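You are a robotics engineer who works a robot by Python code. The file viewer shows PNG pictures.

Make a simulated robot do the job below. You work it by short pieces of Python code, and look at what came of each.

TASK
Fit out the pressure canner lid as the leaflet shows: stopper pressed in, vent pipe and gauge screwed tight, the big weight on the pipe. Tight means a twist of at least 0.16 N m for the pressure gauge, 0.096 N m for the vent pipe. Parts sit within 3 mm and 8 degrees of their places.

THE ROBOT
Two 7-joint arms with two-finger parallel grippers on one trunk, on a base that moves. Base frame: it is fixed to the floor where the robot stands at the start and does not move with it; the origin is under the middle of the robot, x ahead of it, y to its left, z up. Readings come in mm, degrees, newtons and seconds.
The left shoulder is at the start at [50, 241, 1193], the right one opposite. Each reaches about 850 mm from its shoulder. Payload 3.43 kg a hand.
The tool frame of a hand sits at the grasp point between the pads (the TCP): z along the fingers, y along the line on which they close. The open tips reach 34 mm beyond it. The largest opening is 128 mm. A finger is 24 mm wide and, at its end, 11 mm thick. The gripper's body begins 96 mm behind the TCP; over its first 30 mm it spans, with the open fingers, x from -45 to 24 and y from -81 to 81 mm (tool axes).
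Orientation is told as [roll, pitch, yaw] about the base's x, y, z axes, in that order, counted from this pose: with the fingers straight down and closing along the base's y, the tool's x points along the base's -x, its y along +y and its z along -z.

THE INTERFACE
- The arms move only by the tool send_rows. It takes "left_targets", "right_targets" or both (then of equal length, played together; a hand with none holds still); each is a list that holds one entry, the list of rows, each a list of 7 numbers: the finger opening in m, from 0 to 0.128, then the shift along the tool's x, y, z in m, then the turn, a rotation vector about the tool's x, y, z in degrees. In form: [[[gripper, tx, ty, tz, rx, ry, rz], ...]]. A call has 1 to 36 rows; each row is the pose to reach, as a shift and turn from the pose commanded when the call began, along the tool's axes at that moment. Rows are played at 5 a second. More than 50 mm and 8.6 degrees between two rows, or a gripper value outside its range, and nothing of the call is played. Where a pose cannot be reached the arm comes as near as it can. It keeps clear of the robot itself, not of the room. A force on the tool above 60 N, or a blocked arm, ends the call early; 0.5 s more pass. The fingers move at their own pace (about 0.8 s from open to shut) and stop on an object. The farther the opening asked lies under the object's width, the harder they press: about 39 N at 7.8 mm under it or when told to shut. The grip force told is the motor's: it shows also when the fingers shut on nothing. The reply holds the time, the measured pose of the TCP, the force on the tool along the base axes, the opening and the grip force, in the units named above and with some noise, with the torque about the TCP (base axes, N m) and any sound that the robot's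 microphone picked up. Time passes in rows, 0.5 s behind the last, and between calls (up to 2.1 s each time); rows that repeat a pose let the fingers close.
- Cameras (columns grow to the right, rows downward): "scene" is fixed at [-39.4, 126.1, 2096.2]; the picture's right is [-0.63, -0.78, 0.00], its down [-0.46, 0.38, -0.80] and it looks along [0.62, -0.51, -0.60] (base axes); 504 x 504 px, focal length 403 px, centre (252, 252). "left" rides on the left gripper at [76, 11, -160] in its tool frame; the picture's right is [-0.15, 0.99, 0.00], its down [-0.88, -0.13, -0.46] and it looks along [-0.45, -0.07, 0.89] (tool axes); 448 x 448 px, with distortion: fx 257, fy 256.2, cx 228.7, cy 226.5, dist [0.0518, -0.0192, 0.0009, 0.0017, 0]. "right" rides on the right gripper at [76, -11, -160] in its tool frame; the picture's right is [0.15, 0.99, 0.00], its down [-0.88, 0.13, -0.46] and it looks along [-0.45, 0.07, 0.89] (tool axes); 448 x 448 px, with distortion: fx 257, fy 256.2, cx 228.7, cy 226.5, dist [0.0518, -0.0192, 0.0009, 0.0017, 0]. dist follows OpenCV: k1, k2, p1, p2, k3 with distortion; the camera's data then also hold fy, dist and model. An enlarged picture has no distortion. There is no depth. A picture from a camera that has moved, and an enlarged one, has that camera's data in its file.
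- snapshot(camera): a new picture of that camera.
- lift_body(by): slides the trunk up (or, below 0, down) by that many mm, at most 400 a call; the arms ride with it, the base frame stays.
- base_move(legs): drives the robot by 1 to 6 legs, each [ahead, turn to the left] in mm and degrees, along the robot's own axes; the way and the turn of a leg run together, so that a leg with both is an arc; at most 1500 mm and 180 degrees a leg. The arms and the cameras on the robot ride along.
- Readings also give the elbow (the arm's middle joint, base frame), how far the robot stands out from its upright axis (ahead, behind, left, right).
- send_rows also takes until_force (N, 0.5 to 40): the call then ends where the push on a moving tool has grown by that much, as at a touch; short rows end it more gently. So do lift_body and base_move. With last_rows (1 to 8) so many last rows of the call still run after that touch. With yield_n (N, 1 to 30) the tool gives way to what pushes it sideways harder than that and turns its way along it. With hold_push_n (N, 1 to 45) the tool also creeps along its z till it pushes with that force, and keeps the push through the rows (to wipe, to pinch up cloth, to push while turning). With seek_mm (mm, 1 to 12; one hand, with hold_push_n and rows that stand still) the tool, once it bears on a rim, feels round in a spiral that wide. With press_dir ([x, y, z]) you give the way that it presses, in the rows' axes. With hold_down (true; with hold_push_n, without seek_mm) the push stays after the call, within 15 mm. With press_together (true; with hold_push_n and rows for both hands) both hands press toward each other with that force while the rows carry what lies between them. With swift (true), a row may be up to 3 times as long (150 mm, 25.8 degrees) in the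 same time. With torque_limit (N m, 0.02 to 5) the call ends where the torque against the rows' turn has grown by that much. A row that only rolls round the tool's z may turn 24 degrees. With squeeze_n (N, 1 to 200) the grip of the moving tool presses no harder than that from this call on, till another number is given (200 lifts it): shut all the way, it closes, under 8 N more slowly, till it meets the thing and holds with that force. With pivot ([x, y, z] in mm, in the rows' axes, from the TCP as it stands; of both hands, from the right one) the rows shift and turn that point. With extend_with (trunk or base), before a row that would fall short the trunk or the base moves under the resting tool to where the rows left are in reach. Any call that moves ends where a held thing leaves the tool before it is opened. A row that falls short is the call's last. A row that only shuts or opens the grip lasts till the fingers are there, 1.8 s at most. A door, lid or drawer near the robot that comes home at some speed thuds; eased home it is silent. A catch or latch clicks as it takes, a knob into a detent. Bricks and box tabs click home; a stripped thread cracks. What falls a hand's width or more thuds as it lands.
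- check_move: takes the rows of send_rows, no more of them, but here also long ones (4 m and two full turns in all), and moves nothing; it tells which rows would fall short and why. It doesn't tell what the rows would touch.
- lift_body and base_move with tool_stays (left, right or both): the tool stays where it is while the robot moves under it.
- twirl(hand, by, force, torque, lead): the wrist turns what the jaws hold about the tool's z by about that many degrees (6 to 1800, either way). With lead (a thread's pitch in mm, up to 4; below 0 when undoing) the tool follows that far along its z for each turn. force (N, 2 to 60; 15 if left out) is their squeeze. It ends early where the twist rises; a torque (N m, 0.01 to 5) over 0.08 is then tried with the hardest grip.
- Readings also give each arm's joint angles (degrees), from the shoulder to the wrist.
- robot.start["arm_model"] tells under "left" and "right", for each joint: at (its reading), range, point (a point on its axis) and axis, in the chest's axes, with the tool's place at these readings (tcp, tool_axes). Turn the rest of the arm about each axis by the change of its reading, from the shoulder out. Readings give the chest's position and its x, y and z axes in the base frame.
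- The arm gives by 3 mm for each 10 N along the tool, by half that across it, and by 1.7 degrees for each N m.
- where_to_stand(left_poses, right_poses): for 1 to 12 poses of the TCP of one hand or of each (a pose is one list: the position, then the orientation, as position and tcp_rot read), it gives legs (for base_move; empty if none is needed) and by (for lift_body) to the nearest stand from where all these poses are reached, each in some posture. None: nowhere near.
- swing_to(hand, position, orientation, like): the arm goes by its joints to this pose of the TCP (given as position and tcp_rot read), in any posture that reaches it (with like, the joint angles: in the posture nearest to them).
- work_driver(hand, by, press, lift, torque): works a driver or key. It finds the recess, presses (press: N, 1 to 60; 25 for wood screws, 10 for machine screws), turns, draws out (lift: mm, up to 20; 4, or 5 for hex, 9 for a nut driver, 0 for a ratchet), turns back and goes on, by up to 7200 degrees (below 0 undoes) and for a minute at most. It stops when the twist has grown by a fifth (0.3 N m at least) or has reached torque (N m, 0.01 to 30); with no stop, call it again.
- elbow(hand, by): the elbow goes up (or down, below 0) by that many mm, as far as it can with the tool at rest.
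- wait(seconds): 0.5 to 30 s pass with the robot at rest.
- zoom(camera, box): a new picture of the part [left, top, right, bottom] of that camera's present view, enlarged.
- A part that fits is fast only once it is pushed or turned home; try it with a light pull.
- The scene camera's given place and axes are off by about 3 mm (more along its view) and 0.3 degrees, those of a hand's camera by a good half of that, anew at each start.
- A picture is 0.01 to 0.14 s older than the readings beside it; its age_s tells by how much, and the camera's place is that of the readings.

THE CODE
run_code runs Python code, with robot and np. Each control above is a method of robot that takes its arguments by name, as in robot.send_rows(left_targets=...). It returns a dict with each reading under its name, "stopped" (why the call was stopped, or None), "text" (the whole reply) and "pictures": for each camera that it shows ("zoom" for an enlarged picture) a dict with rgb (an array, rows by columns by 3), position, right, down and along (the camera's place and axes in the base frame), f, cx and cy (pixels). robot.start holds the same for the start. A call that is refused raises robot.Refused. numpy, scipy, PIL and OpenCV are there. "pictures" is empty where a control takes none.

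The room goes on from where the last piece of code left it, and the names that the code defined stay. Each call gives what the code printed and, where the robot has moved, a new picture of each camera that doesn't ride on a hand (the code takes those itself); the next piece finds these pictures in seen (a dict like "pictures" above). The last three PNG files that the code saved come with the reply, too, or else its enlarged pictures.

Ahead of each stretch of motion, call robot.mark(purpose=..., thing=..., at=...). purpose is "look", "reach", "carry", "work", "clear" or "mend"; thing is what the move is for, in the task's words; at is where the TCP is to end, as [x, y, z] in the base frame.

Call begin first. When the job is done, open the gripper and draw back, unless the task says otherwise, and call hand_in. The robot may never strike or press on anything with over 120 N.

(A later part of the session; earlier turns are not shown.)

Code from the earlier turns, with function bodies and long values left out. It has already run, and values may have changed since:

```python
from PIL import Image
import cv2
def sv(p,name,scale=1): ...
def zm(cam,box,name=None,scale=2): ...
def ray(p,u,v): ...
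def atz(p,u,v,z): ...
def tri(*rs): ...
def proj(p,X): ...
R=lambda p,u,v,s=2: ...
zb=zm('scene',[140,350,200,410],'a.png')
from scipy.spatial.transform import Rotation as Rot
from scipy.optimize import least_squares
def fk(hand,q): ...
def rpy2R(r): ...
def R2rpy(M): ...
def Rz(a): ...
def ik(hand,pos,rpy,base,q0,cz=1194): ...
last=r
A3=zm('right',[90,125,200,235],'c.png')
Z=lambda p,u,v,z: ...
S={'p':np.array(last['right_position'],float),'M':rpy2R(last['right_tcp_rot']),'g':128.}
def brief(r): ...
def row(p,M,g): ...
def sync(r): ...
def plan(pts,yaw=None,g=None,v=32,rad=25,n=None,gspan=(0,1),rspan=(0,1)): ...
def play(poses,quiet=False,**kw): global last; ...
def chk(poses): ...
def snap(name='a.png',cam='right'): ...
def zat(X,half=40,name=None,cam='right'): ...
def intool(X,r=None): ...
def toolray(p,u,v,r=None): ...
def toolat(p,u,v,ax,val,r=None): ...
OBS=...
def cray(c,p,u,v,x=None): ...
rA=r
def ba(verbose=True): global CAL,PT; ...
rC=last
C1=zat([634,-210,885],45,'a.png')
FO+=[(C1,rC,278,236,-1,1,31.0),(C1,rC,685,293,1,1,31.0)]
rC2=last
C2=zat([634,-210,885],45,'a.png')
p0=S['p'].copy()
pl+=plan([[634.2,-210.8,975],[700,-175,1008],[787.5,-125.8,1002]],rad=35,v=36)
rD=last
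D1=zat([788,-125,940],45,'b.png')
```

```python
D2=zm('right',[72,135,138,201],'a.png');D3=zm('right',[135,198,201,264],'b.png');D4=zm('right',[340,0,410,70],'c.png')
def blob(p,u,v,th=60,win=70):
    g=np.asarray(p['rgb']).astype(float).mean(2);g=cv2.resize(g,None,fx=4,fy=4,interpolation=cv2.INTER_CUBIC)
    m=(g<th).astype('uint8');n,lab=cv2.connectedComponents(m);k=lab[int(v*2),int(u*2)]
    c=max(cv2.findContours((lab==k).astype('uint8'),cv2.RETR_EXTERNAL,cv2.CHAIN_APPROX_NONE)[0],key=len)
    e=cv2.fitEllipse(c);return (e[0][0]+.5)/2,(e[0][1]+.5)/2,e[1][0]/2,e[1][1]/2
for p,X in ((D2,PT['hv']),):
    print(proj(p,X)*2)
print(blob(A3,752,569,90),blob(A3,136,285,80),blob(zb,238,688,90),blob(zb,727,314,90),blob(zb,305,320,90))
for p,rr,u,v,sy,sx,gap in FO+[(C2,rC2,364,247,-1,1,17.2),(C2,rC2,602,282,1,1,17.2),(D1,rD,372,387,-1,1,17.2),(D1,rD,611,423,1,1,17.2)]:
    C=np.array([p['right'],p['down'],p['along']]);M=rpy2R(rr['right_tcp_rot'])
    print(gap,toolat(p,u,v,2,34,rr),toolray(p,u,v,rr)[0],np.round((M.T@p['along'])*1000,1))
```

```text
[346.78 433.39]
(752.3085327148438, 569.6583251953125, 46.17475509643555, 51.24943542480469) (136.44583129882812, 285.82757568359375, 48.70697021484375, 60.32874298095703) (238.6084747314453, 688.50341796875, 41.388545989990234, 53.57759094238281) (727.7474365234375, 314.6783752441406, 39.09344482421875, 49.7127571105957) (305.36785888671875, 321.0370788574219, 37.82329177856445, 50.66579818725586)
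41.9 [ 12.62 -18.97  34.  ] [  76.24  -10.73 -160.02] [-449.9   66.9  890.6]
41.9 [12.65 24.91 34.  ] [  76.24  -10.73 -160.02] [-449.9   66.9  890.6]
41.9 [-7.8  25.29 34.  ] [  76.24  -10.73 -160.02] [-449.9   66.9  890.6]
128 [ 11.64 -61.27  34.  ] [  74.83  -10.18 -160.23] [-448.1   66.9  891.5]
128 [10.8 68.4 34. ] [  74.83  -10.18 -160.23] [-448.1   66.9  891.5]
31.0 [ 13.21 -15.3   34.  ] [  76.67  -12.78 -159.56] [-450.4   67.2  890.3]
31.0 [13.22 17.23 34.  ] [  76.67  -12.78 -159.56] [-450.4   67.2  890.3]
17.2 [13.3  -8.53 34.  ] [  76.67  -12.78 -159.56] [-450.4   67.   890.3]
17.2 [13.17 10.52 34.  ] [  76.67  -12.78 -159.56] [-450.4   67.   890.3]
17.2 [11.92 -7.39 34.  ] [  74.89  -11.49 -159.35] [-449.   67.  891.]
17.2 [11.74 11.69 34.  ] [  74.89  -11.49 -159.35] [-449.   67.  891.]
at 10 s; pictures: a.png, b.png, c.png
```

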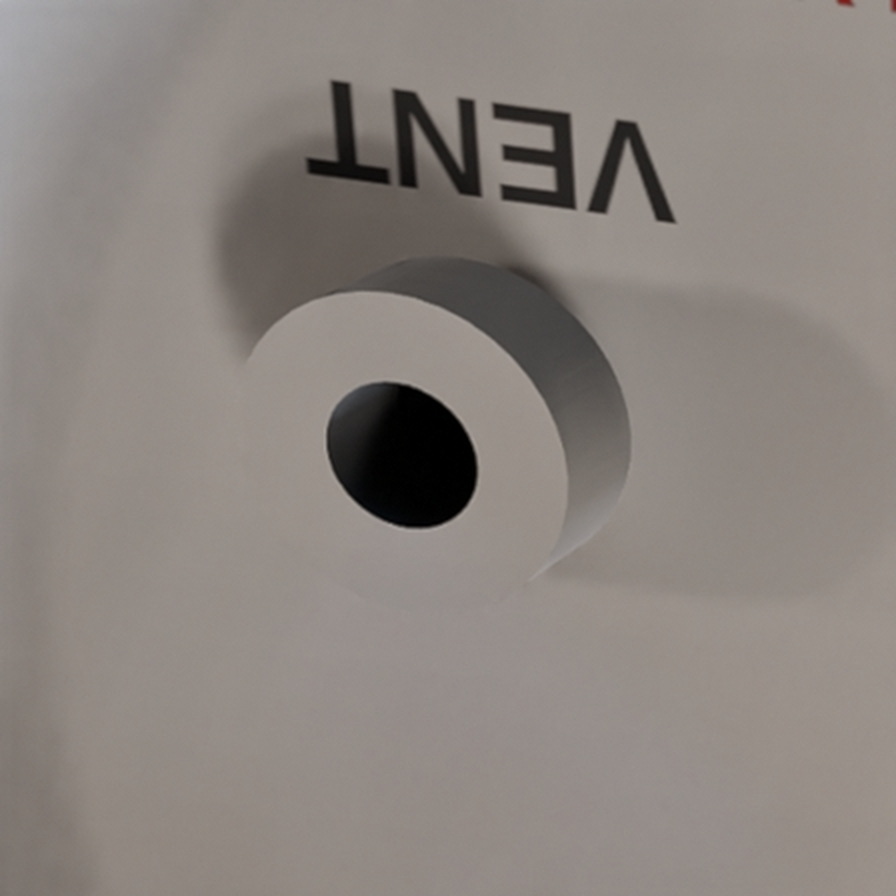

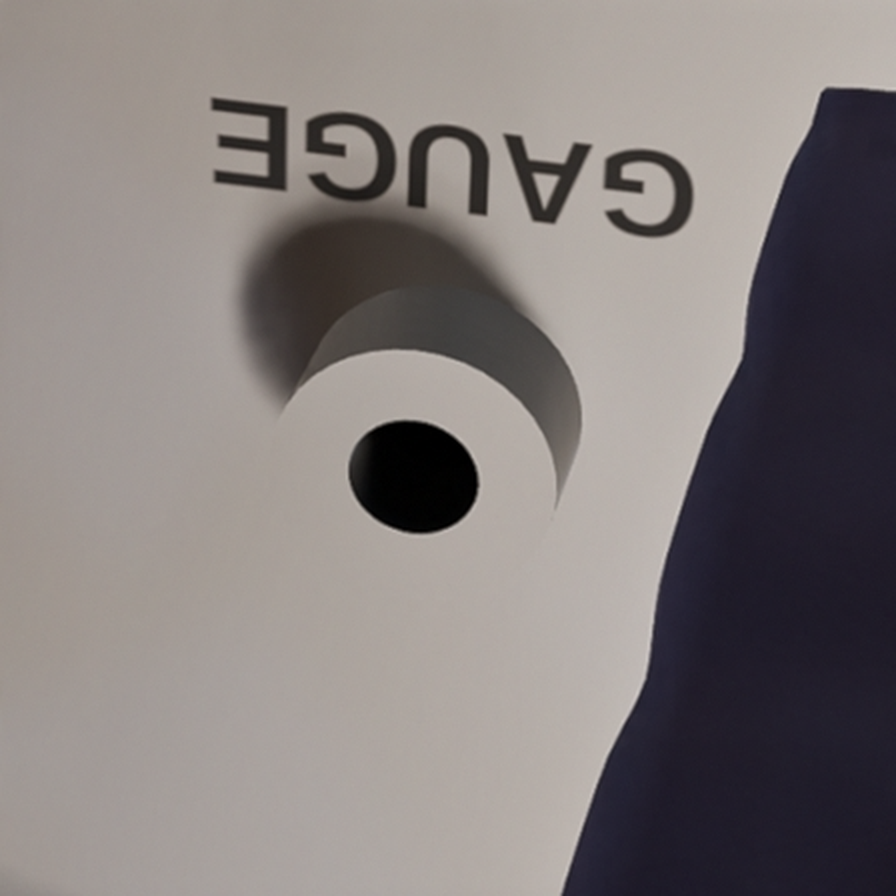

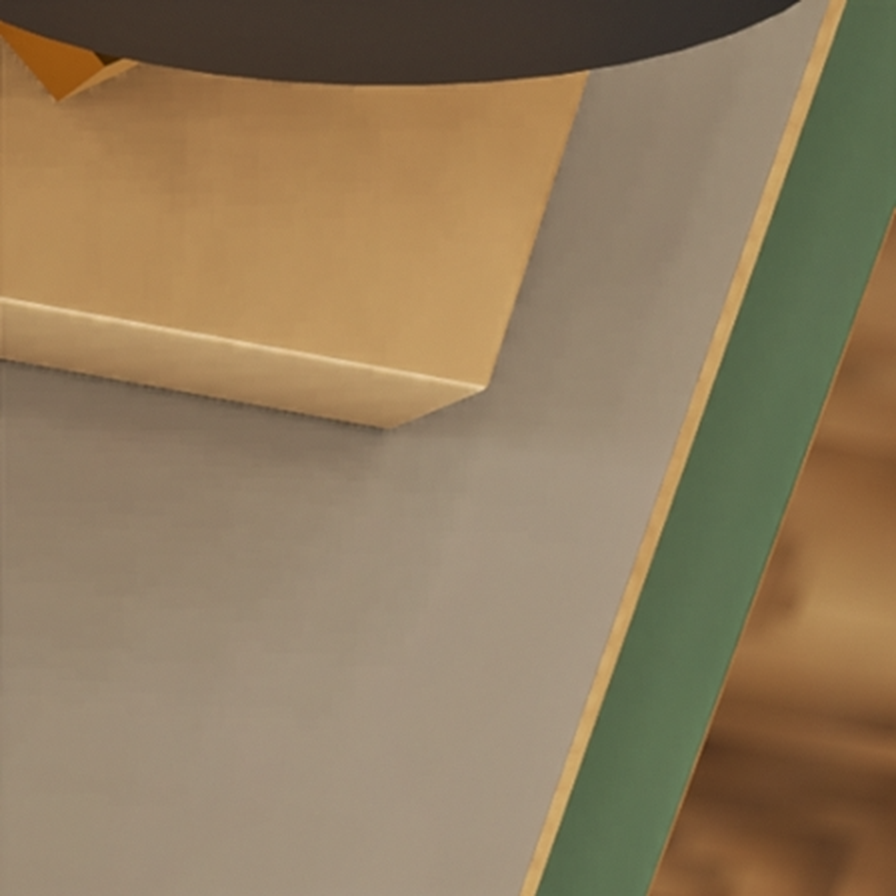

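```python
al=np.array([-.4494,.067,.8908]);al/=np.linalg.norm(al);rt=np.array([al[1],-al[0],0]);rt/=np.linalg.norm(rt);CT=np.array([rt,np.cross(al,rt),al]).T
def tp(p):
    C=np.array([p['right'],p['down'],p['along']]).T;M=Rot.from_matrix(C@CT.T).as_matrix()
    return np.array(p['position'])-M@np.array([76,-11.3,-160.]),M
OBS['hs']=[('r',A3,752.3,569.7),('s',zb,238.6,688.5),('r',D1,450.5,383)]
OBS['hv']=[('r',A3,136.2,285.6),('s',zb,727.7,314.7),('r',D2)+blob(D2,420,460,105)[:2]]
OBS['hg']=[('s',zb,305.4,321),('r',D3)+blob(D3,420,480,100)[:2]]
OBS['c4'].append(('r',D4,487,387))
OBS['V']=[('r',A3,269,233),('r',D2,677,223)];OBS['T']=[('r',A3,132,167),('r',D2,306,173)]
print(OBS['hv'][2][2:],OBS['hg'][1][2:])
FO+=[(C2,rC2,364,247,-1,1,17.2),(C2,rC2,602,282,1,1,17.2),(D1,rD,372,387,-1,1,17.2),(D1,rD,611,423,1,1,17.2)]
SAMEZ=[('hs','hv'),('hs','hg'),('c1','c3'),('c1','c4'),('c1','h1b'),('V','T'),('h1','h4'),('h1','h5')]
def ba(verbose=True):
    global CAL,PT
    names=list(OBS)
    def f(x):
        res=[];P={n:x[21+3*i:24+3*i] for i,n in enumerate(names)}
        for n in names:
            for ob in OBS[n]:
                o,d=cray(*ob,x);res+=list(np.cross(P[n]-o,d)/(0.1+np.linalg.norm(P[n]-o)*0.0005))
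        for a,b in SAMEZ: res.append((P[a][2]-P[b][2])/0.2)
        for p,rr,u,v,sy,sx,gap in FO:
            o,d=cray('r',p,u,v,x);t,M=tp(p);X=t+M@np.array([sx*x[18],sy*(gap/2+x[19]),x[20]])
            res+=list(np.cross(X-o,d)/(0.25 if sx>0 else 0.8))
        sg=np.array([1.7,1.7,2.5,.17,.17,.17]*2+[3,3,5,.3,.3,.3])
        return np.r_[res,x[:18]/sg,(x[18]-11)/1.5,(x[19]-.7)/1,(x[20]-34)/.5]
    x0=np.r_[CAL[:21],np.concatenate([tri(*[cray(*o) for o in OBS[n]])[0] for n in names])]
    s=least_squares(f,x0,loss='soft_l1');CAL=s.x[:21]
    PT={n:s.x[21+3*i:24+3*i] for i,n in enumerate(names)}
    sd=np.sqrt(np.diag(np.linalg.inv(s.jac.T@s.jac)))
    if verbose:
        print(s.cost,CAL,sd[:6])
        for i,n in enumerate(names): print(n,PT[n],sd[21+3*i:24+3*i],np.round([np.linalg.norm(np.cross(PT[n]-cray(*o)[0],cray(*o)[1])) for o in OBS[n]],2))
ba()
def ctool(p,u,v,z):
    o,d=cray('r',p,u,v);t,M=tp(p);o=M.T@(o-t);d=M.T@d;return o+d*(z-o[2])/d[2]
def cz(p,u,v,z,c='r'):
    o,d=cray(c,p,u,v);return o+d*(z-o[2])/d[2]
t,M=tp(C1);print('C',t,R2rpy(M),M.T@(PT['stop']-t))
t,M=tp(D1);print('D',t,R2rpy(M),ctool(D1,470,586,24.3))
```

```text
(402.26458740234375, 455.4680480957031) (413.65582275390625, 477.0177307128906)
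38.1211979036559 [-2.04  1.27 -0.93  0.18 -0.12 -0.04 -1.04 -0.64 -0.15 -0.01 -0.16  0.11
  0.29  0.5   0.2  -0.04 -0.07 -0.18 11.66  1.04 34.05] [0.17 0.72 0.95 0.03 0.04 0.06]
stop [ 633.53 -210.59  887.28] [0.82 0.28 1.34] [0.28 0.49 1.08 0.45 0.57]
tip [ 624.81 -145.89  911.9 ] [0.73 0.28 1.14] [0.23 0.1  0.11 0.05]
h1 [ 614.52 -147.4   888.58] [0.74 0.29 1.11] [0.15 0.19 0.43]
h2 [ 620.78 -155.66  888.53] [0.75 0.29 1.2 ] [0.1  0.13 0.24]
h3 [ 618.54 -137.64  888.72] [0.75 0.34 1.23] [0.25 0.19 0.2 ]
h4 [ 631.11 -154.24  888.57] [0.75 0.28 1.12] [0.1  0.05]
h5 [ 635.32 -144.41  888.58] [0.75 0.3  1.12] [0.13 0.07]
h1b [ 614.71 -146.81  876.07] [0.74 0.32 1.1 ] [0.17 0.56 0.17]
c1 [ 617.76 -242.78  876.01] [0.79 0.28 1.09] [0.36 0.3  0.35 0.49 0.55]
c2 [ 656.84 -237.4   875.62] [0.88 0.59 2.37] [0.   0.01]
c3 [591.23 -39.85 876.07] [0.67 0.37 1.08] [0.38 0.38 0.31 0.3 ]
c4 [630.88 -35.16 875.88] [0.7  0.39 1.11] [0.43 0.37 0.25 0.85]
bc [565.92 -21.88 862.57] [0.67 0.38 1.23] [0.24 0.32 0.02]
gc [603.91 -73.06 919.51] [0.67 0.37 1.07] [0.02 0.18 0.13 0.23]
w [ 677.4  -380.73  902.04] [0.98 0.7  1.4 ] [0.04 0.04 0.23]
hs [ 791.07 -126.31  914.27] [0.9  0.31 1.98] [0.39 0.3  0.16]
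hv [ 808.02 -249.7   914.27] [1.04 0.68 1.98] [0.37 0.2  0.21]
hg [ 862.39 -179.61  914.27] [1.26 0.37 1.99] [0.18 0.01]
V [ 789.37 -235.78  903.64] [1.   1.01 3.12] [0.79 0.29]
T [ 792.92 -261.83  903.63] [1.04 1.24 3.11] [0.84 0.27]
C [ 634.19 -211.48  911.14] [ 0.19 -0.15  7.06] [ 0.62  0.89 23.86]
D [ 787.15 -126.25 1001.62] [ 0.14 -0.07  7.12] [ 0.1  -0.06 24.3 ]
at 10 s; pictures: none, as the robot has not moved
```

```python
def csync():
    p=robot.snapshot(camera='right')['pictures']['right'];S['p'],S['M']=tp(p);return S['p']
def cpose():
    t,M=tp(robot.snapshot(camera='right')['pictures']['right']);print('cam tcp',t,R2rpy(M));return t
csync()
robot.mark(purpose='carry',thing='stopper',at=[791.2,-126.3,950])
play(plan([[791.2,-126.3,985],[791.2,-126.3,968]],n=3),quiet=True);cpose()
E1=zat([791,-126,925],45,'a.png')
play(plan([[791.2,-126.3,948]],n=8),until_force=4);cpose()
E2=zat([791,-126,925],45,'b.png')
```

```text
cam tcp [ 791.27 -126.9   969.02] [ 0.13 -0.07  7.11]
time_s: 13.2
right_position: [791.3, -126.9, 951.1]
right_tcp_rot: [0.1, 0.0, 7.1]
right_force: [-1.8, -0.1, 0.0]
right_torque: [-0.04, 0.0, 0.0]
right_finger_gap: 17.2
right_grip_force: 39.1
right_joint angles: [-49.7, 116.1, 36.3, 98.4, -75.1, 71.9, -136.8]
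right_elbow: [593.7, -336.6, 1275.6]
right joints allow a turn about the tool's z of: [330.0, -30.0]
heard: snap
stopped in row 8 (right hand): the force on the tool changed by as much as was asked; the commanded pose now lies on the row's line, as far along as the tool got | stopped: stopped in row 8 (right hand): the force on the tool changed by as much as was asked; the commanded pose now lies on the row's line, as far along as the tool got
cmd [ 791.2 -126.3  948. ] [ 0.14 -0.07  7.12]
cam tcp [ 790.69 -127.03  950.7 ] [ 0.2  -0.12  7.08]
at 13 s; pictures: scene, a.png, b.png
```

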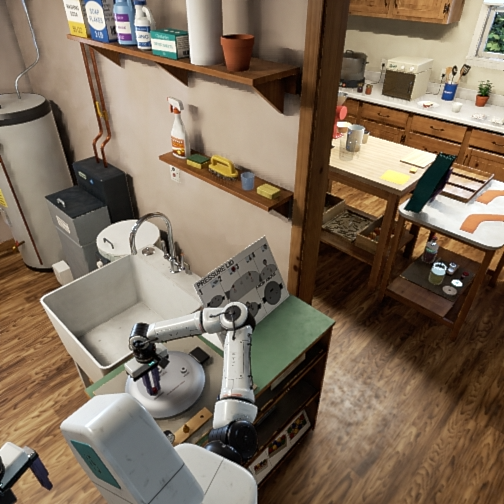

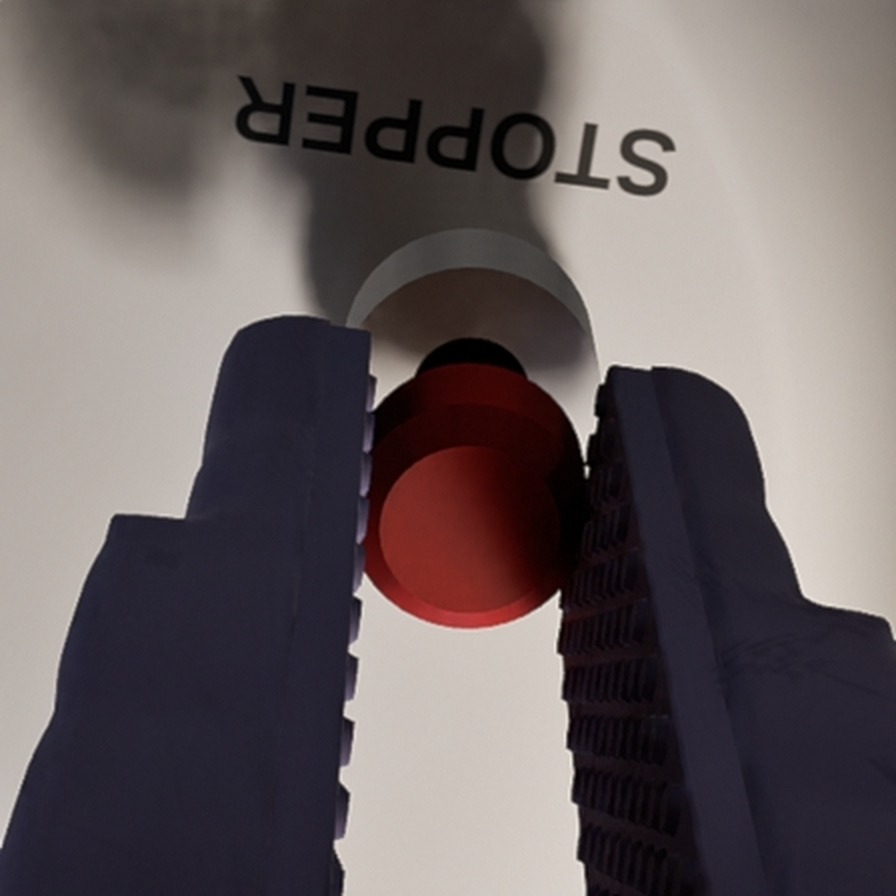

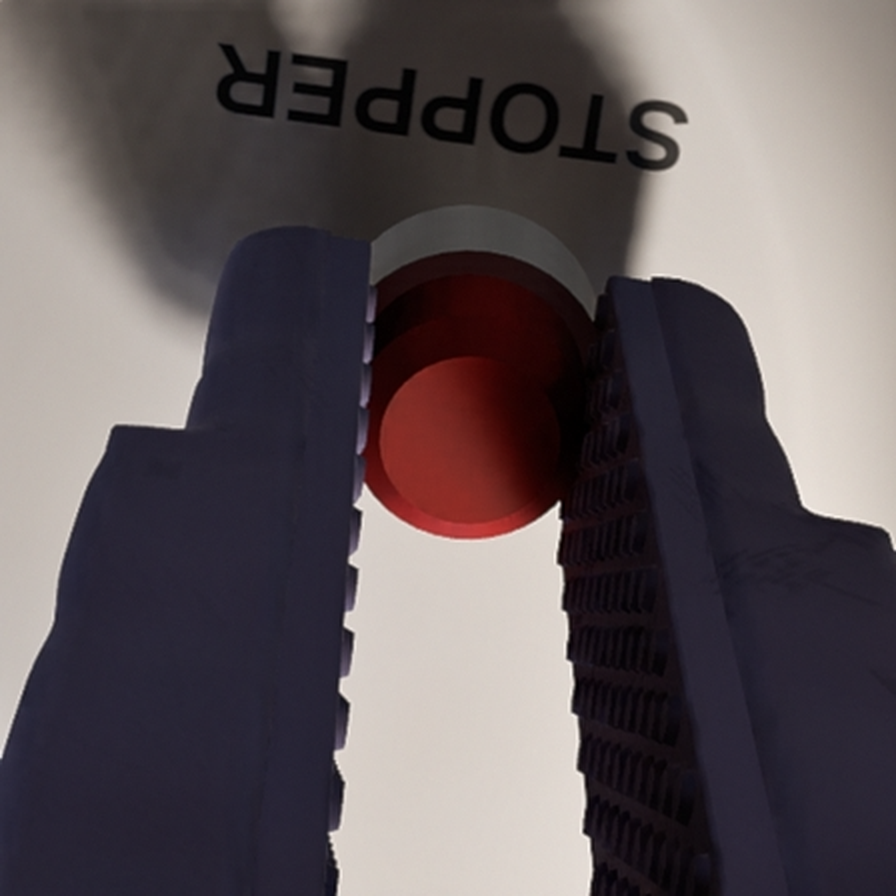

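```python
p=csync().copy()
robot.mark(purpose='work',thing='stopper',at=list(p))
play(plan([p+[0,0,-5]],n=3));cpose()
E3=zat([791,-126,925],45,'a.png')
pl=plan([p+[0,0,1.0]],n=3);play(pl+[pl[-1]]);cpose()
E4=zat([791,-126,925],45,'b.png')
```

```text
time_s: 13.9
right_position: [791.2, -126.9, 951.1]
right_tcp_rot: [0.1, -0.1, 7.1]
right_force: [-1.8, -1.9, 9.4]
right_torque: [-0.06, 0.12, -0.02]
right_finger_gap: 17.2
right_grip_force: 38.8
right_joint angles: [-49.9, 116.3, 36.3, 98.3, -75.1, 71.7, -136.8]
right_elbow: [596.2, -337.1, 1279.4]
right joints allow a turn about the tool's z of: [330.0, -30.0] | stopped: None
cmd [ 790.69 -127.03  945.7 ] [ 0.2  -0.12  7.08]
cam tcp [ 791.22 -127.1   950.98] [ 0.11 -0.2   7.11]
time_s: 14.8
right_position: [791.3, -126.9, 951.1]
right_tcp_rot: [0.1, 0.0, 7.1]
right_force: [0.0, 0.1, -2.8]
right_torque: [-0.03, -0.05, -0.01]
right_finger_gap: 17.2
right_grip_force: 38.9
right_joint angles: [-49.5, 116.1, 36.2, 98.5, -75.1, 71.9, -136.7]
right_elbow: [595.0, -336.0, 1274.7]
right joints allow a turn about the tool's z of: [330.0, -30.0] | stopped: None
cmd [ 790.69 -127.03  951.7 ] [ 0.2  -0.12  7.08]
cam tcp [ 791.28 -127.14  950.98] [ 0.14 -0.11  7.11]
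at 15 s; pictures: scene, a.png, b.png
```

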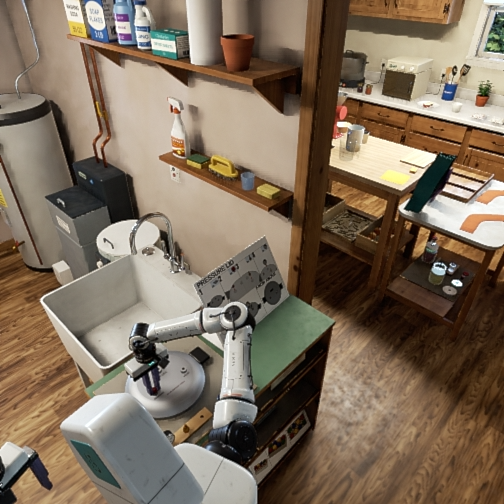

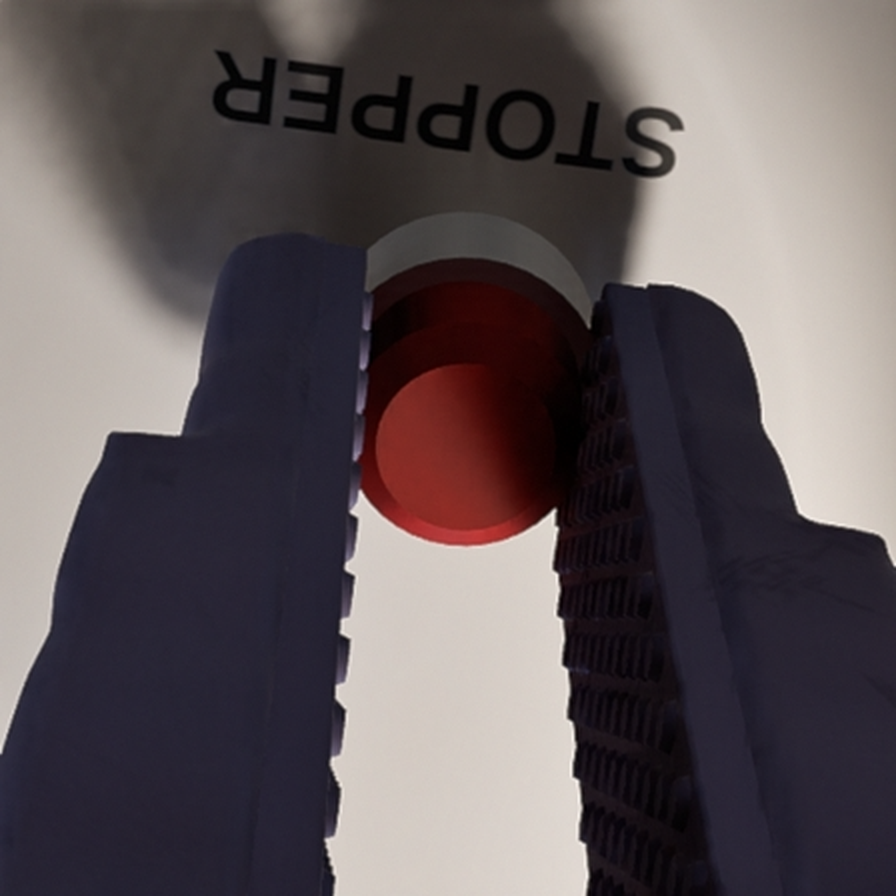

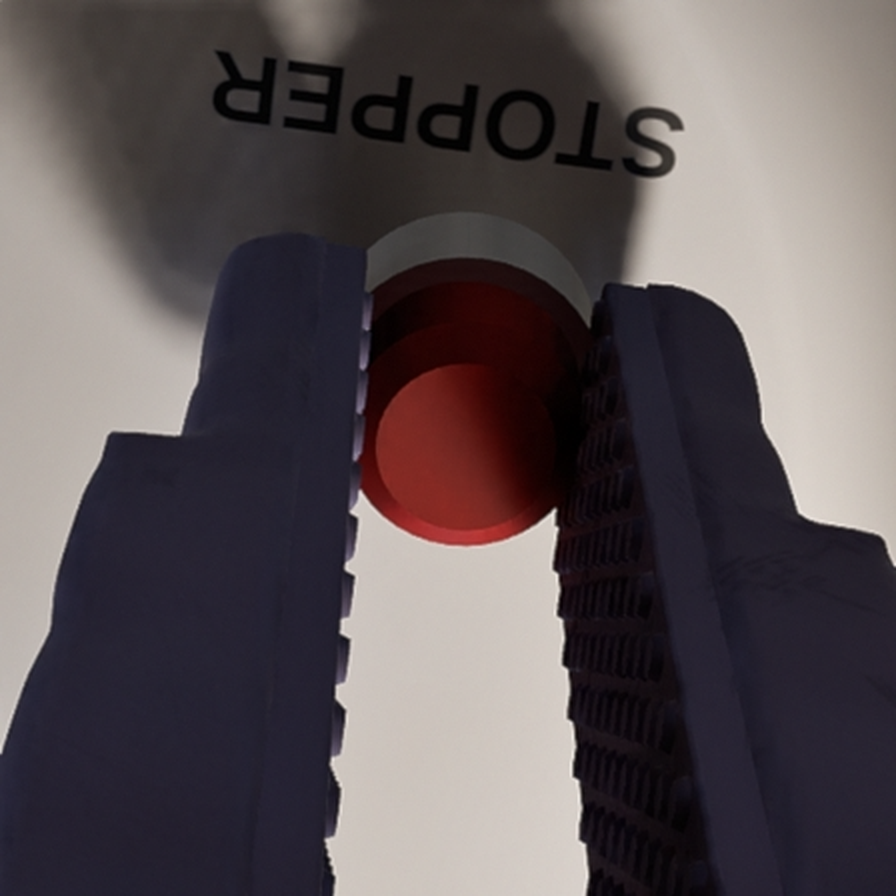

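```python
robot.mark(purpose='clear',thing='stopper',at=[791,-127,985])
play([(S['p']+[0,0,-0.7],S['M'],30)],quiet=True)
csync()
robot.mark(purpose='reach',thing='vent pipe',at=[625.2,-146,911.6])
play(plan([[791,-127,1005],[625.2,-146,1000],[625.2,-146,925]],yaw=7.7,rad=35,v=36));cpose()
F1=zat([625,-146,893],45,'a.png');rF=last
t,M=tp(F1);print(proj(F1,np.array([PT[k] for k in ('tip','h1','h2','h3')]))*2)
```

```text
time_s: 18.3
right_position: [621.0, -148.6, 924.0]
right_tcp_rot: [-0.4, 0.2, 8.1]
right_force: [-0.2, 0.5, -0.4]
right_torque: [0.0, -0.03, -0.02]
right_finger_gap: 30.7
right_grip_force: 0.1
right_joint angles: [-33.0, 83.5, 28.0, 137.0, -97.6, 90.8, -118.2]
right_elbow: [499.3, -421.1, 1161.2]
right joints allow a turn about the tool's z of: [290.0, -50.0] | stopped: None
cmd [ 625.2 -146.   925. ] [0.  0.  7.7]
cam tcp [ 620.59 -148.5   923.99] [-0.43  0.02  8.02]
[[449.81 545.16]
 [468.81 306.67]
 [349.51 348.7 ]
 [568.6  384.15]]
at 18 s; pictures: scene, a.png
```

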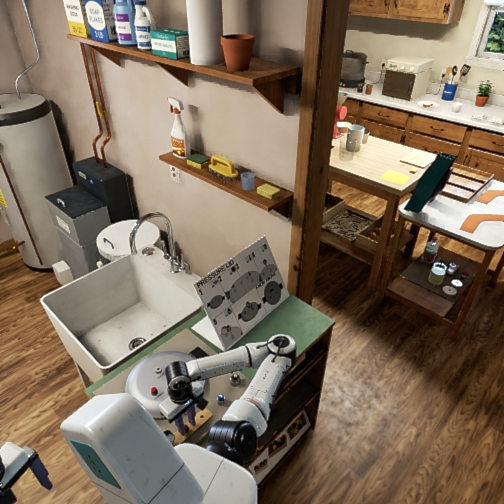

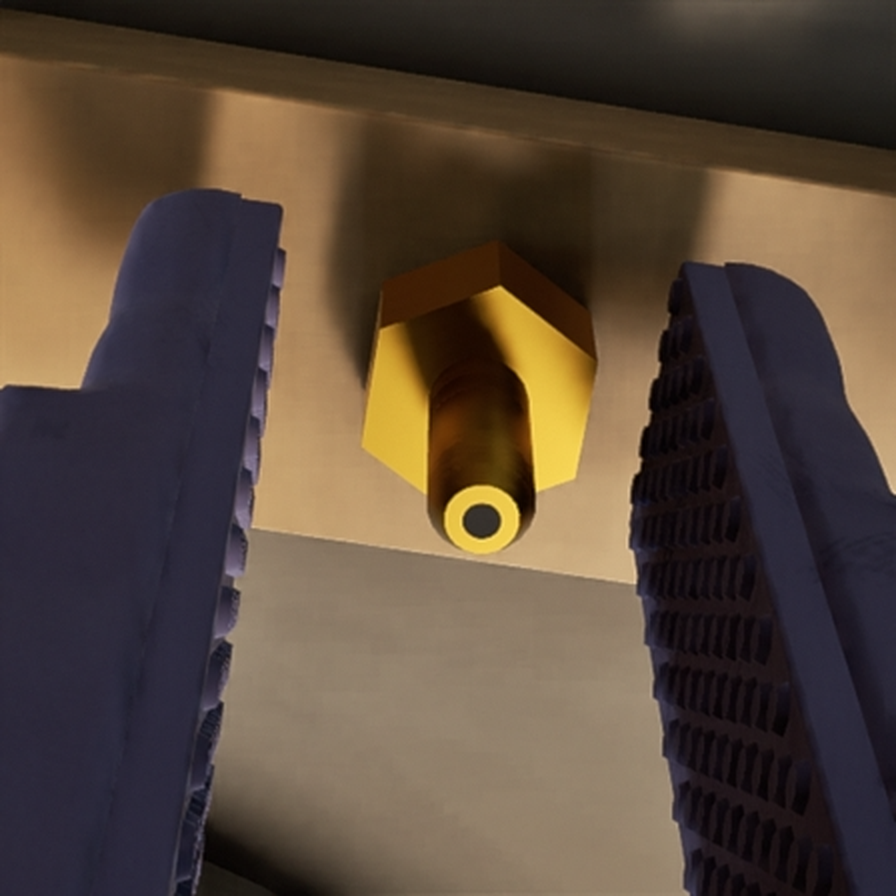

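```python
OBS['tip'].append(('r',F1,482,521));OBS['h1'].append(('r',F1,500,285));OBS['h2'].append(('r',F1,380,328));OBS['h3'].append(('r',F1,598,362));OBS['h4'].append(('r',F1,361,446));OBS['h1b'].append(('r',F1,498,240))
FO+=[(F1,rF,283,205,-1,1,30.7),(F1,rF,683,263,1,1,30.7)]
print(ctool(F1,482,521,924-911.9),ctool(F1,479.5,404,924-888.6))
ba()
t,M=tp(F1);print(M.T@(PT['tip']-t),M.T@((PT['h3']+PT['h4'])/2-t))
print(last['text'])
```

```text
[-3.27  1.88 12.1 ] [-3.29  2.04 35.4 ]
64.89503696877404 [-1.94  2.41  0.02  0.24 -0.17 -0.16 -1.   -0.28  0.54 -0.01 -0.15  0.07
  0.25  0.62  0.02 -0.01 -0.11 -0.22 10.57  0.95 34.02] [0.15 0.56 0.89 0.03 0.03 0.05]
stop [ 634.77 -210.56  886.7 ] [0.67 0.25 1.3 ] [0.26 0.6  1.58 0.47 0.46]
tip [ 625.78 -145.85  911.1 ] [0.62 0.23 1.17] [0.39 0.31 0.16 0.26 0.76]
h1 [ 615.48 -147.36  887.49] [0.61 0.23 1.1 ] [0.33 0.38 0.41 0.79]
h2 [ 621.85 -155.62  887.13] [0.64 0.24 1.18] [0.2  0.49 0.14 0.67]
h3 [ 619.57 -137.57  887.23] [0.65 0.28 1.23] [0.35 0.58 0.1  0.76]
h4 [ 632.17 -154.22  887.48] [0.63 0.24 1.11] [0.23 0.34 0.59]
h5 [ 636.56 -144.18  887.52] [0.61 0.34 1.1 ] [0.3  0.14]
h1b [ 615.6  -147.09  875.18] [0.63 0.3  1.04] [0.63 0.31 0.14 0.72]
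c1 [ 619.09 -242.79  875.12] [0.64 0.26 1.03] [0.23 0.36 0.14 0.38 0.42]
c2 [ 658.17 -237.49  874.89] [0.75 0.59 2.35] [0.01 0.03]
c3 [592.19 -39.8  875.2 ] [0.55 0.36 1.03] [0.42 0.41 0.26 0.31]
c4 [631.87 -35.15 874.99] [0.58 0.39 1.05] [0.48 0.37 0.25 0.82]
bc [566.86 -21.91 861.64] [0.56 0.36 1.18] [0.23 0.32 0.02]
gc [604.89 -72.97 918.89] [0.54 0.36 1.01] [0.04 0.29 0.11 0.26]
w [ 678.99 -380.81  901.62] [0.84 0.72 1.37] [0.11 0.17 0.36]
hs [ 792.27 -126.15  913.79] [0.84 0.33 2.02] [0.53 0.26 0.21]
hv [ 809.47 -249.61  913.8 ] [0.99 0.71 2.02] [0.46 0.28 0.28]
hg [ 863.72 -179.43  913.79] [1.24 0.36 2.03] [0.2  0.01]
V [ 790.4  -235.37  904.42] [0.99 1.01 3.09] [0.89 0.31]
T [ 793.99 -261.34  904.42] [1.03 1.25 3.09] [0.93 0.28]
[-5.51  2.   12.88] [-5.6   2.12 36.62]
time_s: 18.3
left_position: [502.4, 280.6, 1219.0]
left_tcp_rot: [0.0, 0.0, 26.3]
left_force: [-0.3, -0.3, -0.3]
left_torque: [-0.01, 0.01, -0.01]
left_finger_gap: 128.0
left_grip_force: 0.0
left_joint angles: [116.7, 23.2, -73.0, 95.2, -60.7, 113.0, -98.1]
left_elbow: [335.2, 493.8, 1329.9]
right_position: [621.0, -148.6, 924.0]
right_tcp_rot: [-0.4, 0.2, 8.1]
right_force: [-0.2, 0.5, -0.4]
right_torque: [0.0, -0.03, -0.02]
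right_finger_gap: 30.7
right_grip_force: 0.1
right_joint angles: [-33.0, 83.5, 28.0, 137.0, -97.6, 90.8, -118.2]
right_elbow: [499.3, -421.1, 1161.2]
right joints allow a turn about the tool's z of: [290.0, -50.0]
trunk travel left (down, up): [-364.0, 37.0]
robot x, y, heading: [209.5, 50.7, 26.3]
stands out: [409.0, 280.0, 411.0, 616.0]
chest position: [210.9, 48.9, 1192.1]
chest axes: [[0.8968, 0.4423, 0.0], [-0.4423, 0.8968, 0.0], [0.0, 0.0, 1.0]]
at 18 s; pictures: none, as the robot has not moved
```

```python
def crop(p,box,name,k=4,gain=1.0):
    im=Image.fromarray(np.clip(np.asarray(p['rgb'])*float(gain),0,255).astype('uint8'));b=[x/2 for x in box]
    im.resize((int((box[2]-box[0])*k),int((box[3]-box[1])*k)),Image.BICUBIC,box=b).save(name)
crop(A3,[250,390,550,750],'a.png',3,1.8)
F2=zm('right',[240,180,300,240]);crop(F2,[0,0,896,896],'b.png',1.2,2.2)
```

```text
at 18 s; pictures: a.png, b.png
```

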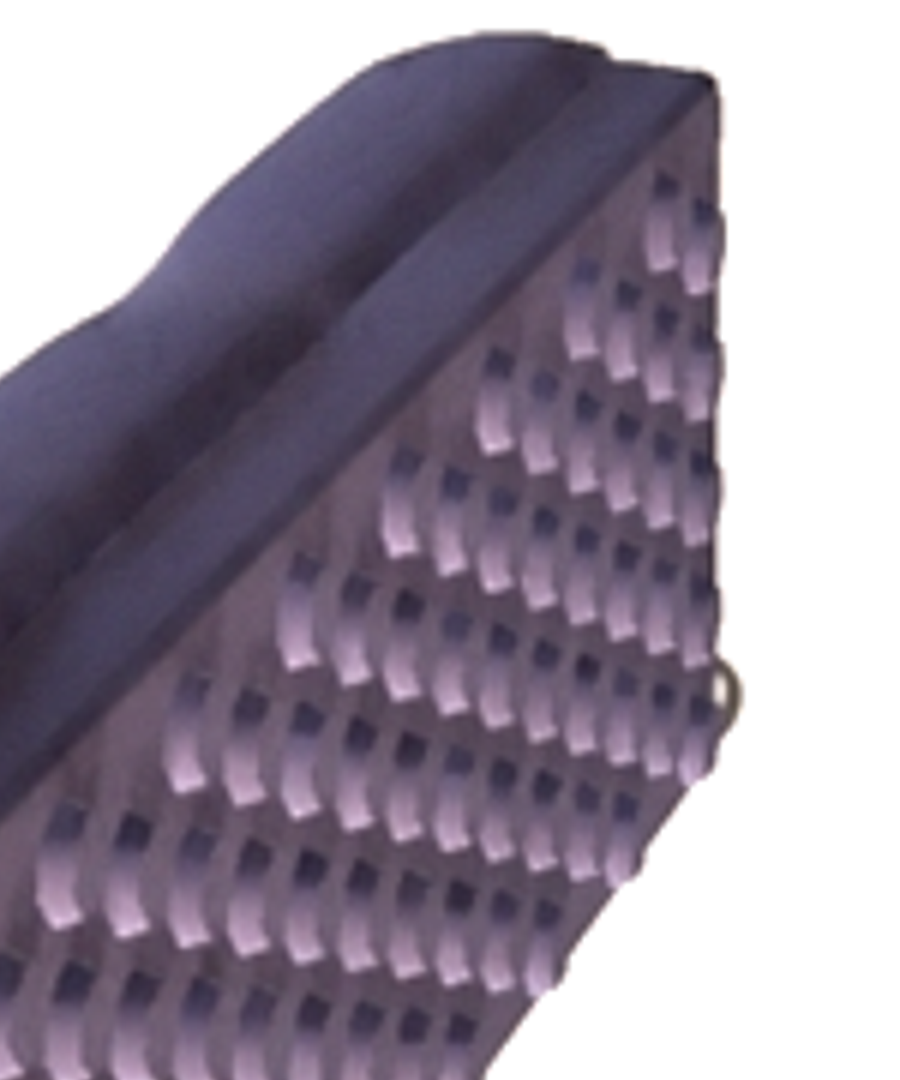

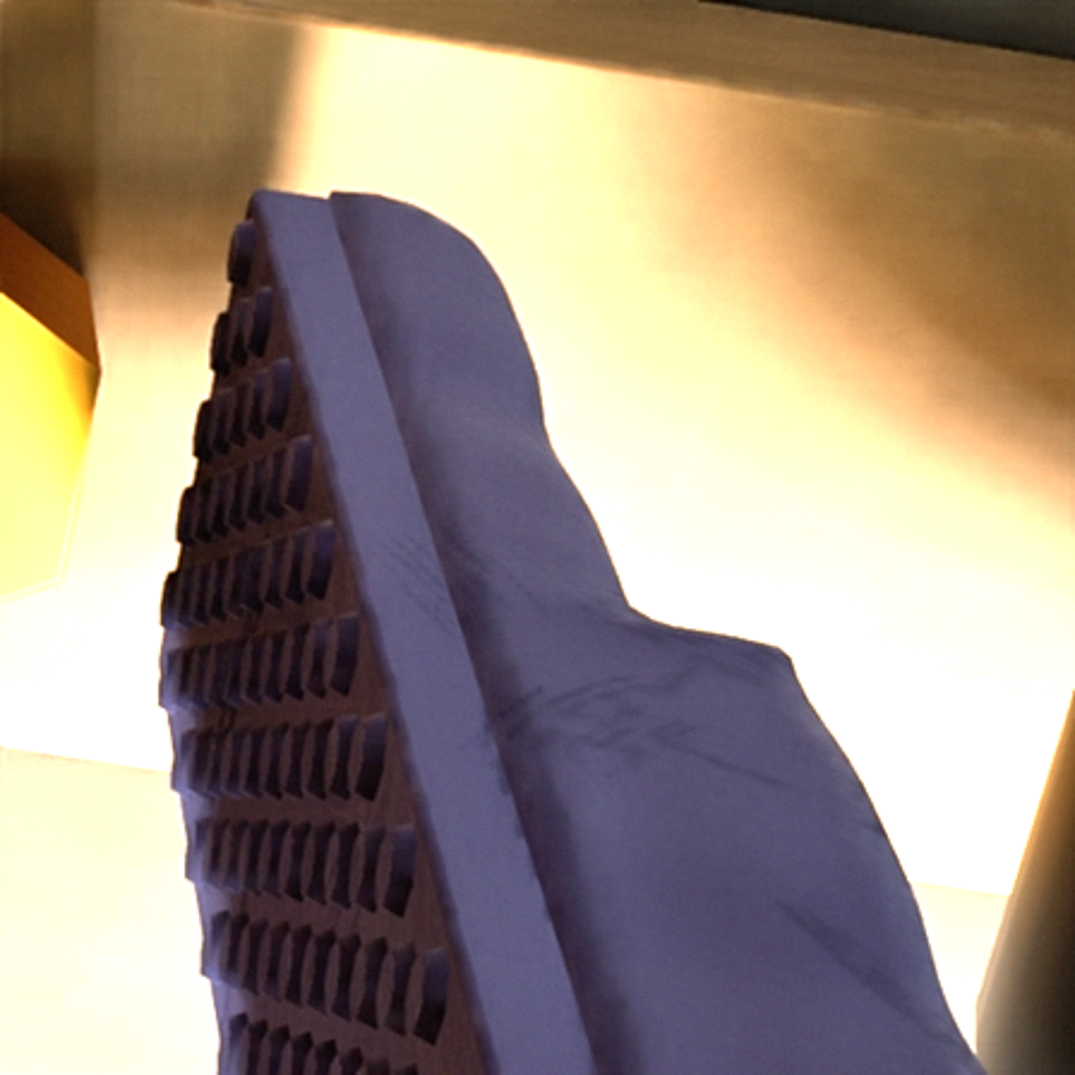

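```python
def ctooly(p,u,v,y):
    o,d=cray('r',p,u,v);t,M=tp(p);o=M.T@(o-t);d=M.T@d;return o+d*(y-o[1])/d[1]
cc=lambda u,v:(250+u/3,390+v/3)
print('corners',ctool(A3,*cc(718,76),34),ctool(A3,*cc(713,755),34))
for uv in [(662,222),(584,310),(495,402),(400,505),(299,612),(187,735),(60,868),(698,742),(622,838),(545,947)]:
    print(ctooly(A3,*cc(*uv),-64.4))
print('F2',ctool(F2,254/1.2,189/1.2,34),ctool(F2,161/1.2,640/1.2,34))
print(ctool(F1,482,521,924-911.1),ctool(F1,479.5,404,924-887.4), 'stopper',ctool(D1,470,586,24.6))
```

```text
corners [ 10.2  -65.15  34.  ] [-13.06 -65.01  34.  ]
[  8.25 -64.4   25.12]
[  8.06 -64.4   17.01]
[  8.11 -64.4    8.47]
[  8.03 -64.4    0.09]
[  8.01 -64.4   -8.07]
[  7.88 -64.4  -16.35]
[  7.91 -64.4  -24.87]
[-10.85 -64.4   29.89]
[-10.66 -64.4   21.3 ]
[-10.88 -64.4   13.24]
F2 [10.75 16.05 34.  ] [-11.45  15.99  34.  ]
[-4.69  2.   12.9 ] [-4.83  2.15 36.6 ] stopper [-1.09 -0.01 24.6 ]
at 18 s; pictures: none, as the robot has not moved
```

```python
FO=[f for f in FO if f[5]>0]+[(A3,rA,*cc(713,755),-1,-1,128)]
def ba(verbose=True,show=None):
    global CAL,PT,VO
    names=list(OBS);views=sorted({tuple(o[1]['position']) for n in names for o in OBS[n] if o[0]!='s'});k0=21+3*len(names)
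    TPs=[tp(f[0]) for f in FO]
    def f(x):
        res=[];P={n:x[21+3*i:24+3*i] for i,n in enumerate(names)};V={v:x[k0+3*i:k0+3*i+3] for i,v in enumerate(views)}
        for n in names:
            for ob in OBS[n]:
                o,d=cray(*ob,x);o=o+V.get(tuple(ob[1]['position']),0);res+=list(np.cross(P[n]-o,d)/(0.05+np.linalg.norm(P[n]-o)*0.0005))
        for a,b in SAMEZ: res.append((P[a][2]-P[b][2])/0.2)
        for (p,rr,u,v,sy,sx,gap),(t,M) in zip(FO,TPs):
            o,d=cray('r',p,u,v,x);X=t+M@np.array([sx*x[18],sy*(gap/2+x[19]),x[20]])
            res+=list(np.cross(X-o,d)/0.25)
        sg=np.array([1.7,1.7,2.5,.17,.17,.17]*2+[3,3,5,.3,.3,.3])
        return np.r_[res,x[:18]/sg,(x[18]-11.65)/.15,(x[19]-.7)/1,(x[20]-34)/.5,x[k0:]/0.6,(P['hs'][2]-P['c1'][2]-39.7)/.5]
    x0=np.r_[CAL[:21],np.concatenate([tri(*[cray(*o) for o in OBS[n]])[0] for n in names]),np.zeros(3*len(views))]
    s=least_squares(f,x0,loss='soft_l1',max_nfev=12);CAL=s.x[:21]
    PT={n:s.x[21+3*i:24+3*i] for i,n in enumerate(names)};VO={v:s.x[k0+3*i:k0+3*i+3] for i,v in enumerate(views)}
    print(s.cost,CAL);print(list(VO.values()))
    for n in (show or names): print(n,PT[n])
ba()
t,M=tp(F1);t2=t+VO[tuple(F1['position'])]
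d=(PT['tip']+(PT['h3']+PT['h4'])/2)/2-t2;print('offset',d,M.T@d,'rack below tcp',t2[2]-PT['h1b'][2])
e=PT['h3']-PT['h4'];print('hex yaw',np.degrees(np.arctan2(e[1],e[0]))-120)
```

```text
130.0220756255298 [-1.87  1.82 -0.32  0.22 -0.17 -0.09 -0.98 -0.29  0.45  0.   -0.16  0.04
  0.27  0.63  0.   -0.01 -0.06 -0.09 11.38  0.88 33.42]
[array([ 0.03, -0.1 ,  0.07]), array([-0.04,  0.14,  0.05]), array([-0.11,  0.04, -0.03]), array([1.21, 0.16, 0.44]), array([-0.07,  0.38, -0.05]), array([ 0.29, -0.44, -0.  ]), array([0.3 , 0.06, 0.24]), array([-0.45,  0.66, -0.05])]
stop [ 634.4  -210.48  886.87]
tip [ 625.74 -145.91  911.27]
h1 [ 615.5  -147.28  887.22]
h2 [ 621.82 -155.59  887.15]
h3 [ 619.56 -137.49  887.28]
h4 [ 632.21 -154.23  887.17]
h5 [ 636.41 -144.39  887.28]
h1b [ 615.53 -147.11  875.51]
c1 [ 618.58 -242.81  875.43]
c2 [ 657.6  -236.89  877.61]
c3 [592.07 -39.94 875.43]
c4 [631.59 -34.92 875.31]
bc [566.73 -21.85 861.86]
gc [604.84 -73.18 918.84]
w [ 678.09 -380.45  902.71]
hs [ 789.95 -126.1   918.67]
hv [ 806.7  -247.51  918.63]
hg [ 849.18 -176.    935.68]
V [ 790.09 -235.5   902.4 ]
T [ 793.96 -262.01  901.81]
offset [  4.     2.46 -25.19] [-4.32  2.07 25.17] rack below tcp 48.92764488393766
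hex yaw 7.0786623203393475
at 18 s; pictures: none, as the robot has not moved
```

```python
import inspect
_ls=least_squares
def least_squares(f,x0,**kw):
    kw.pop('loss',None);kw.pop('max_nfev',None);return _ls(f,x0,**kw)
ba()
t,M=tp(F1);t2=t+VO[tuple(F1['position'])]
d=(PT['tip']+(PT['h3']+PT['h4'])/2)/2-t2;print('offset',d,M.T@d,'rack below tcp',t2[2]-PT['h1b'][2])
print('corners',ctool(A3,*cc(718,76),34),ctool(A3,*cc(713,755),34),'stopper',ctool(D1,470,586,24.3))
```

```text
28.044931229276852 [-2.03  1.16 -0.15  0.19 -0.11 -0.03 -1.07 -0.78  0.18  0.02 -0.13  0.04
  0.39  0.47  0.48 -0.06 -0.08 -0.2  11.68  0.9  34.  ]
[array([-0.07, -0.35,  0.05]), array([-0.16, -0.1 , -0.07]), array([-0.13,  0.19, -0.11]), array([1.05, 0.11, 0.28]), array([-0.28,  0.41, -0.3 ]), array([ 0.14, -0.44, -0.29]), array([ 0.16, -0.2 ,  0.16]), array([-0.69,  0.4 ,  0.28])]
stop [ 633.81 -210.5   885.89]
tip [ 625.2  -146.03  910.6 ]
h1 [ 614.82 -147.47  887.22]
h2 [ 621.13 -155.78  887.23]
h3 [ 618.85 -137.73  887.35]
h4 [ 631.57 -154.42  887.23]
h5 [ 635.71 -144.58  887.22]
h1b [ 614.98 -147.2   875.1 ]
c1 [ 617.87 -242.8   875.02]
c2 [ 657.11 -237.54  874.5 ]
c3 [591.46 -39.97 875.  ]
c4 [630.92 -34.9  874.96]
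bc [566.07 -21.85 861.55]
gc [604.32 -73.23 918.25]
w [ 677.63 -380.97  901.11]
hs [ 790.45 -126.07  914.76]
hv [ 807.34 -249.07  914.75]
hg [ 861.3  -179.02  914.76]
V [ 789.22 -235.65  902.46]
T [ 792.74 -261.77  902.45]
offset [  3.56   2.35 -25.33] [-3.86  2.02 25.32] rack below tcp 49.17703468890568
corners [ 11.47 -64.99  34.  ] [-11.74 -64.89  34.  ] stopper [ 0.19 -0.06 24.3 ]
at 18 s; pictures: none, as the robot has not moved
```

```python
p=csync().copy()
play(plan([p+[3.3,2.4,-13.6]],yaw=7.4,n=2),quiet=True);cpose()
G1=zat([625,-146,893],45,'a.png')
```

```text
cam tcp [ 626.11 -144.28  911.68] [ 0.39 -0.07  7.56]
at 19 s; pictures: scene, a.png
```

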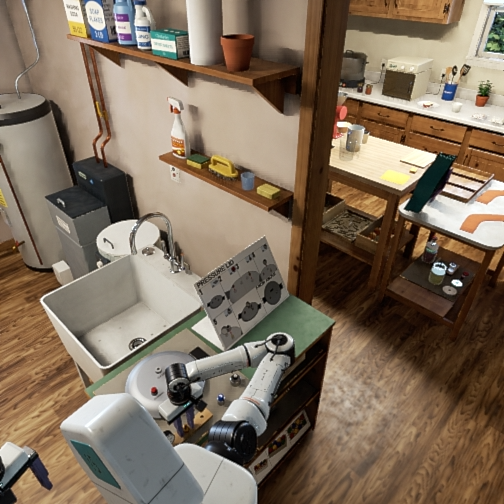

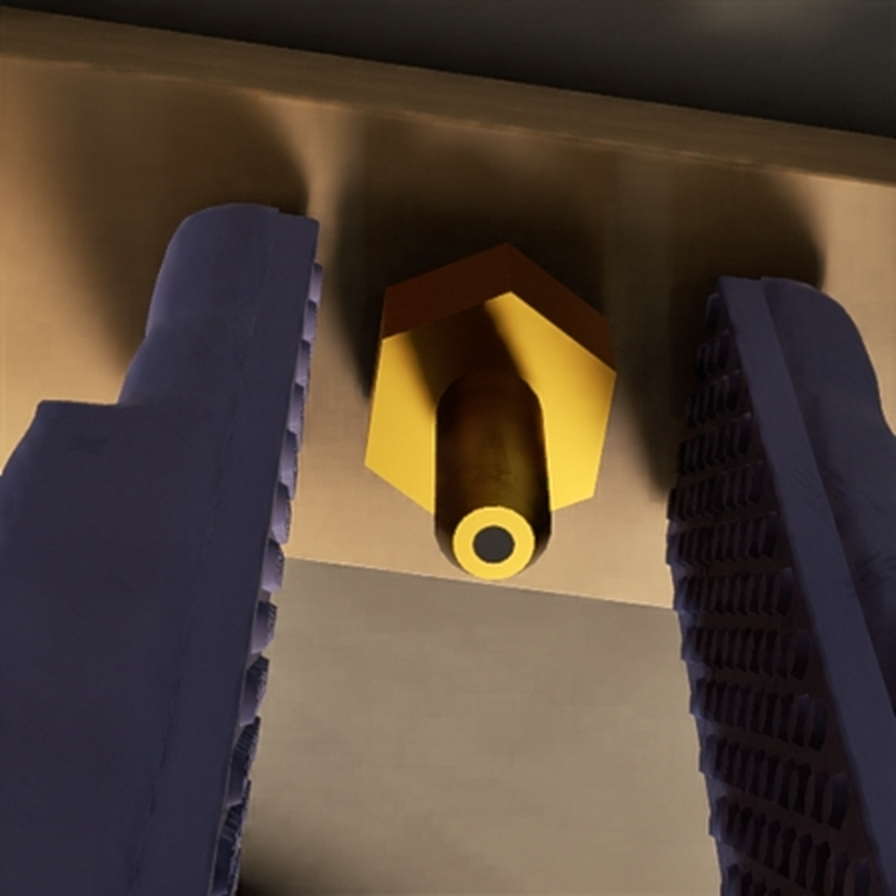

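```python
brief(last)
t,M=tp(G1)
a=ctool(G1,494,544,t[2]-910.6);b=ctool(G1,(365+616)/2,(464+373)/2-0.7,t[2]-887.2);print(a,b)
print(np.linalg.norm(ctool(G1,365,464,t[2]-887.2)-ctool(G1,616,373,t[2]-887.2)),np.linalg.norm(PT['h3']-PT['h4']))
print(M@np.array([b[0],b[1],0]))
```

```text
time_s: 19.2
right_position: [624.8, -145.8, 913.2]
right_tcp_rot: [0.3, 0.0, 7.7]
right_force: [-0.5, -0.3, 0.0]
right_torque: [0.01, -0.03, 0.0]
right_finger_gap: 30.7
right_grip_force: 0.1
right_joint angles: [-33.8, 85.0, 25.4, 135.7, -98.8, 86.8, -117.9]
right_elbow: [501.8, -418.0, 1168.6]
right joints allow a turn about the tool's z of: [290.0, -50.0] | stopped: None
[ 0.97 -0.7   1.08] [ 0.95 -0.81 24.48]
20.952600590974118 20.980274530818935
[-0.83 -0.93 -0.01]
at 19 s; pictures: none, as the robot has not moved
```

```python
p=csync().copy();M1=rpy2R([0.1,0,7.4]);q=p+[-0.85,-0.75,-1.2]
play([(q,M1,26),(q,M1,0)]);cpose()
G2=zat([625,-146,893],45,'a.png');rG=last
```

```text
time_s: 20.0
right_position: [626.2, -146.9, 910.7]
right_tcp_rot: [0.0, 0.2, 7.1]
right_force: [-0.7, -0.3, 0.5]
right_torque: [-0.02, -0.01, 0.04]
right_finger_gap: 19.1
right_grip_force: 38.5
right_joint angles: [-33.9, 85.6, 24.9, 135.5, -98.7, 86.4, -117.3]
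right_elbow: [504.7, -420.1, 1171.4]
right joints allow a turn about the tool's z of: [290.0, -50.0] | stopped: None
cmd [ 625.26 -145.03  910.48] [0.1 0.  7.4]
cam tcp [ 625.79 -146.67  910.78] [0.1  0.26 7.06]
at 20 s; pictures: scene, a.png
```

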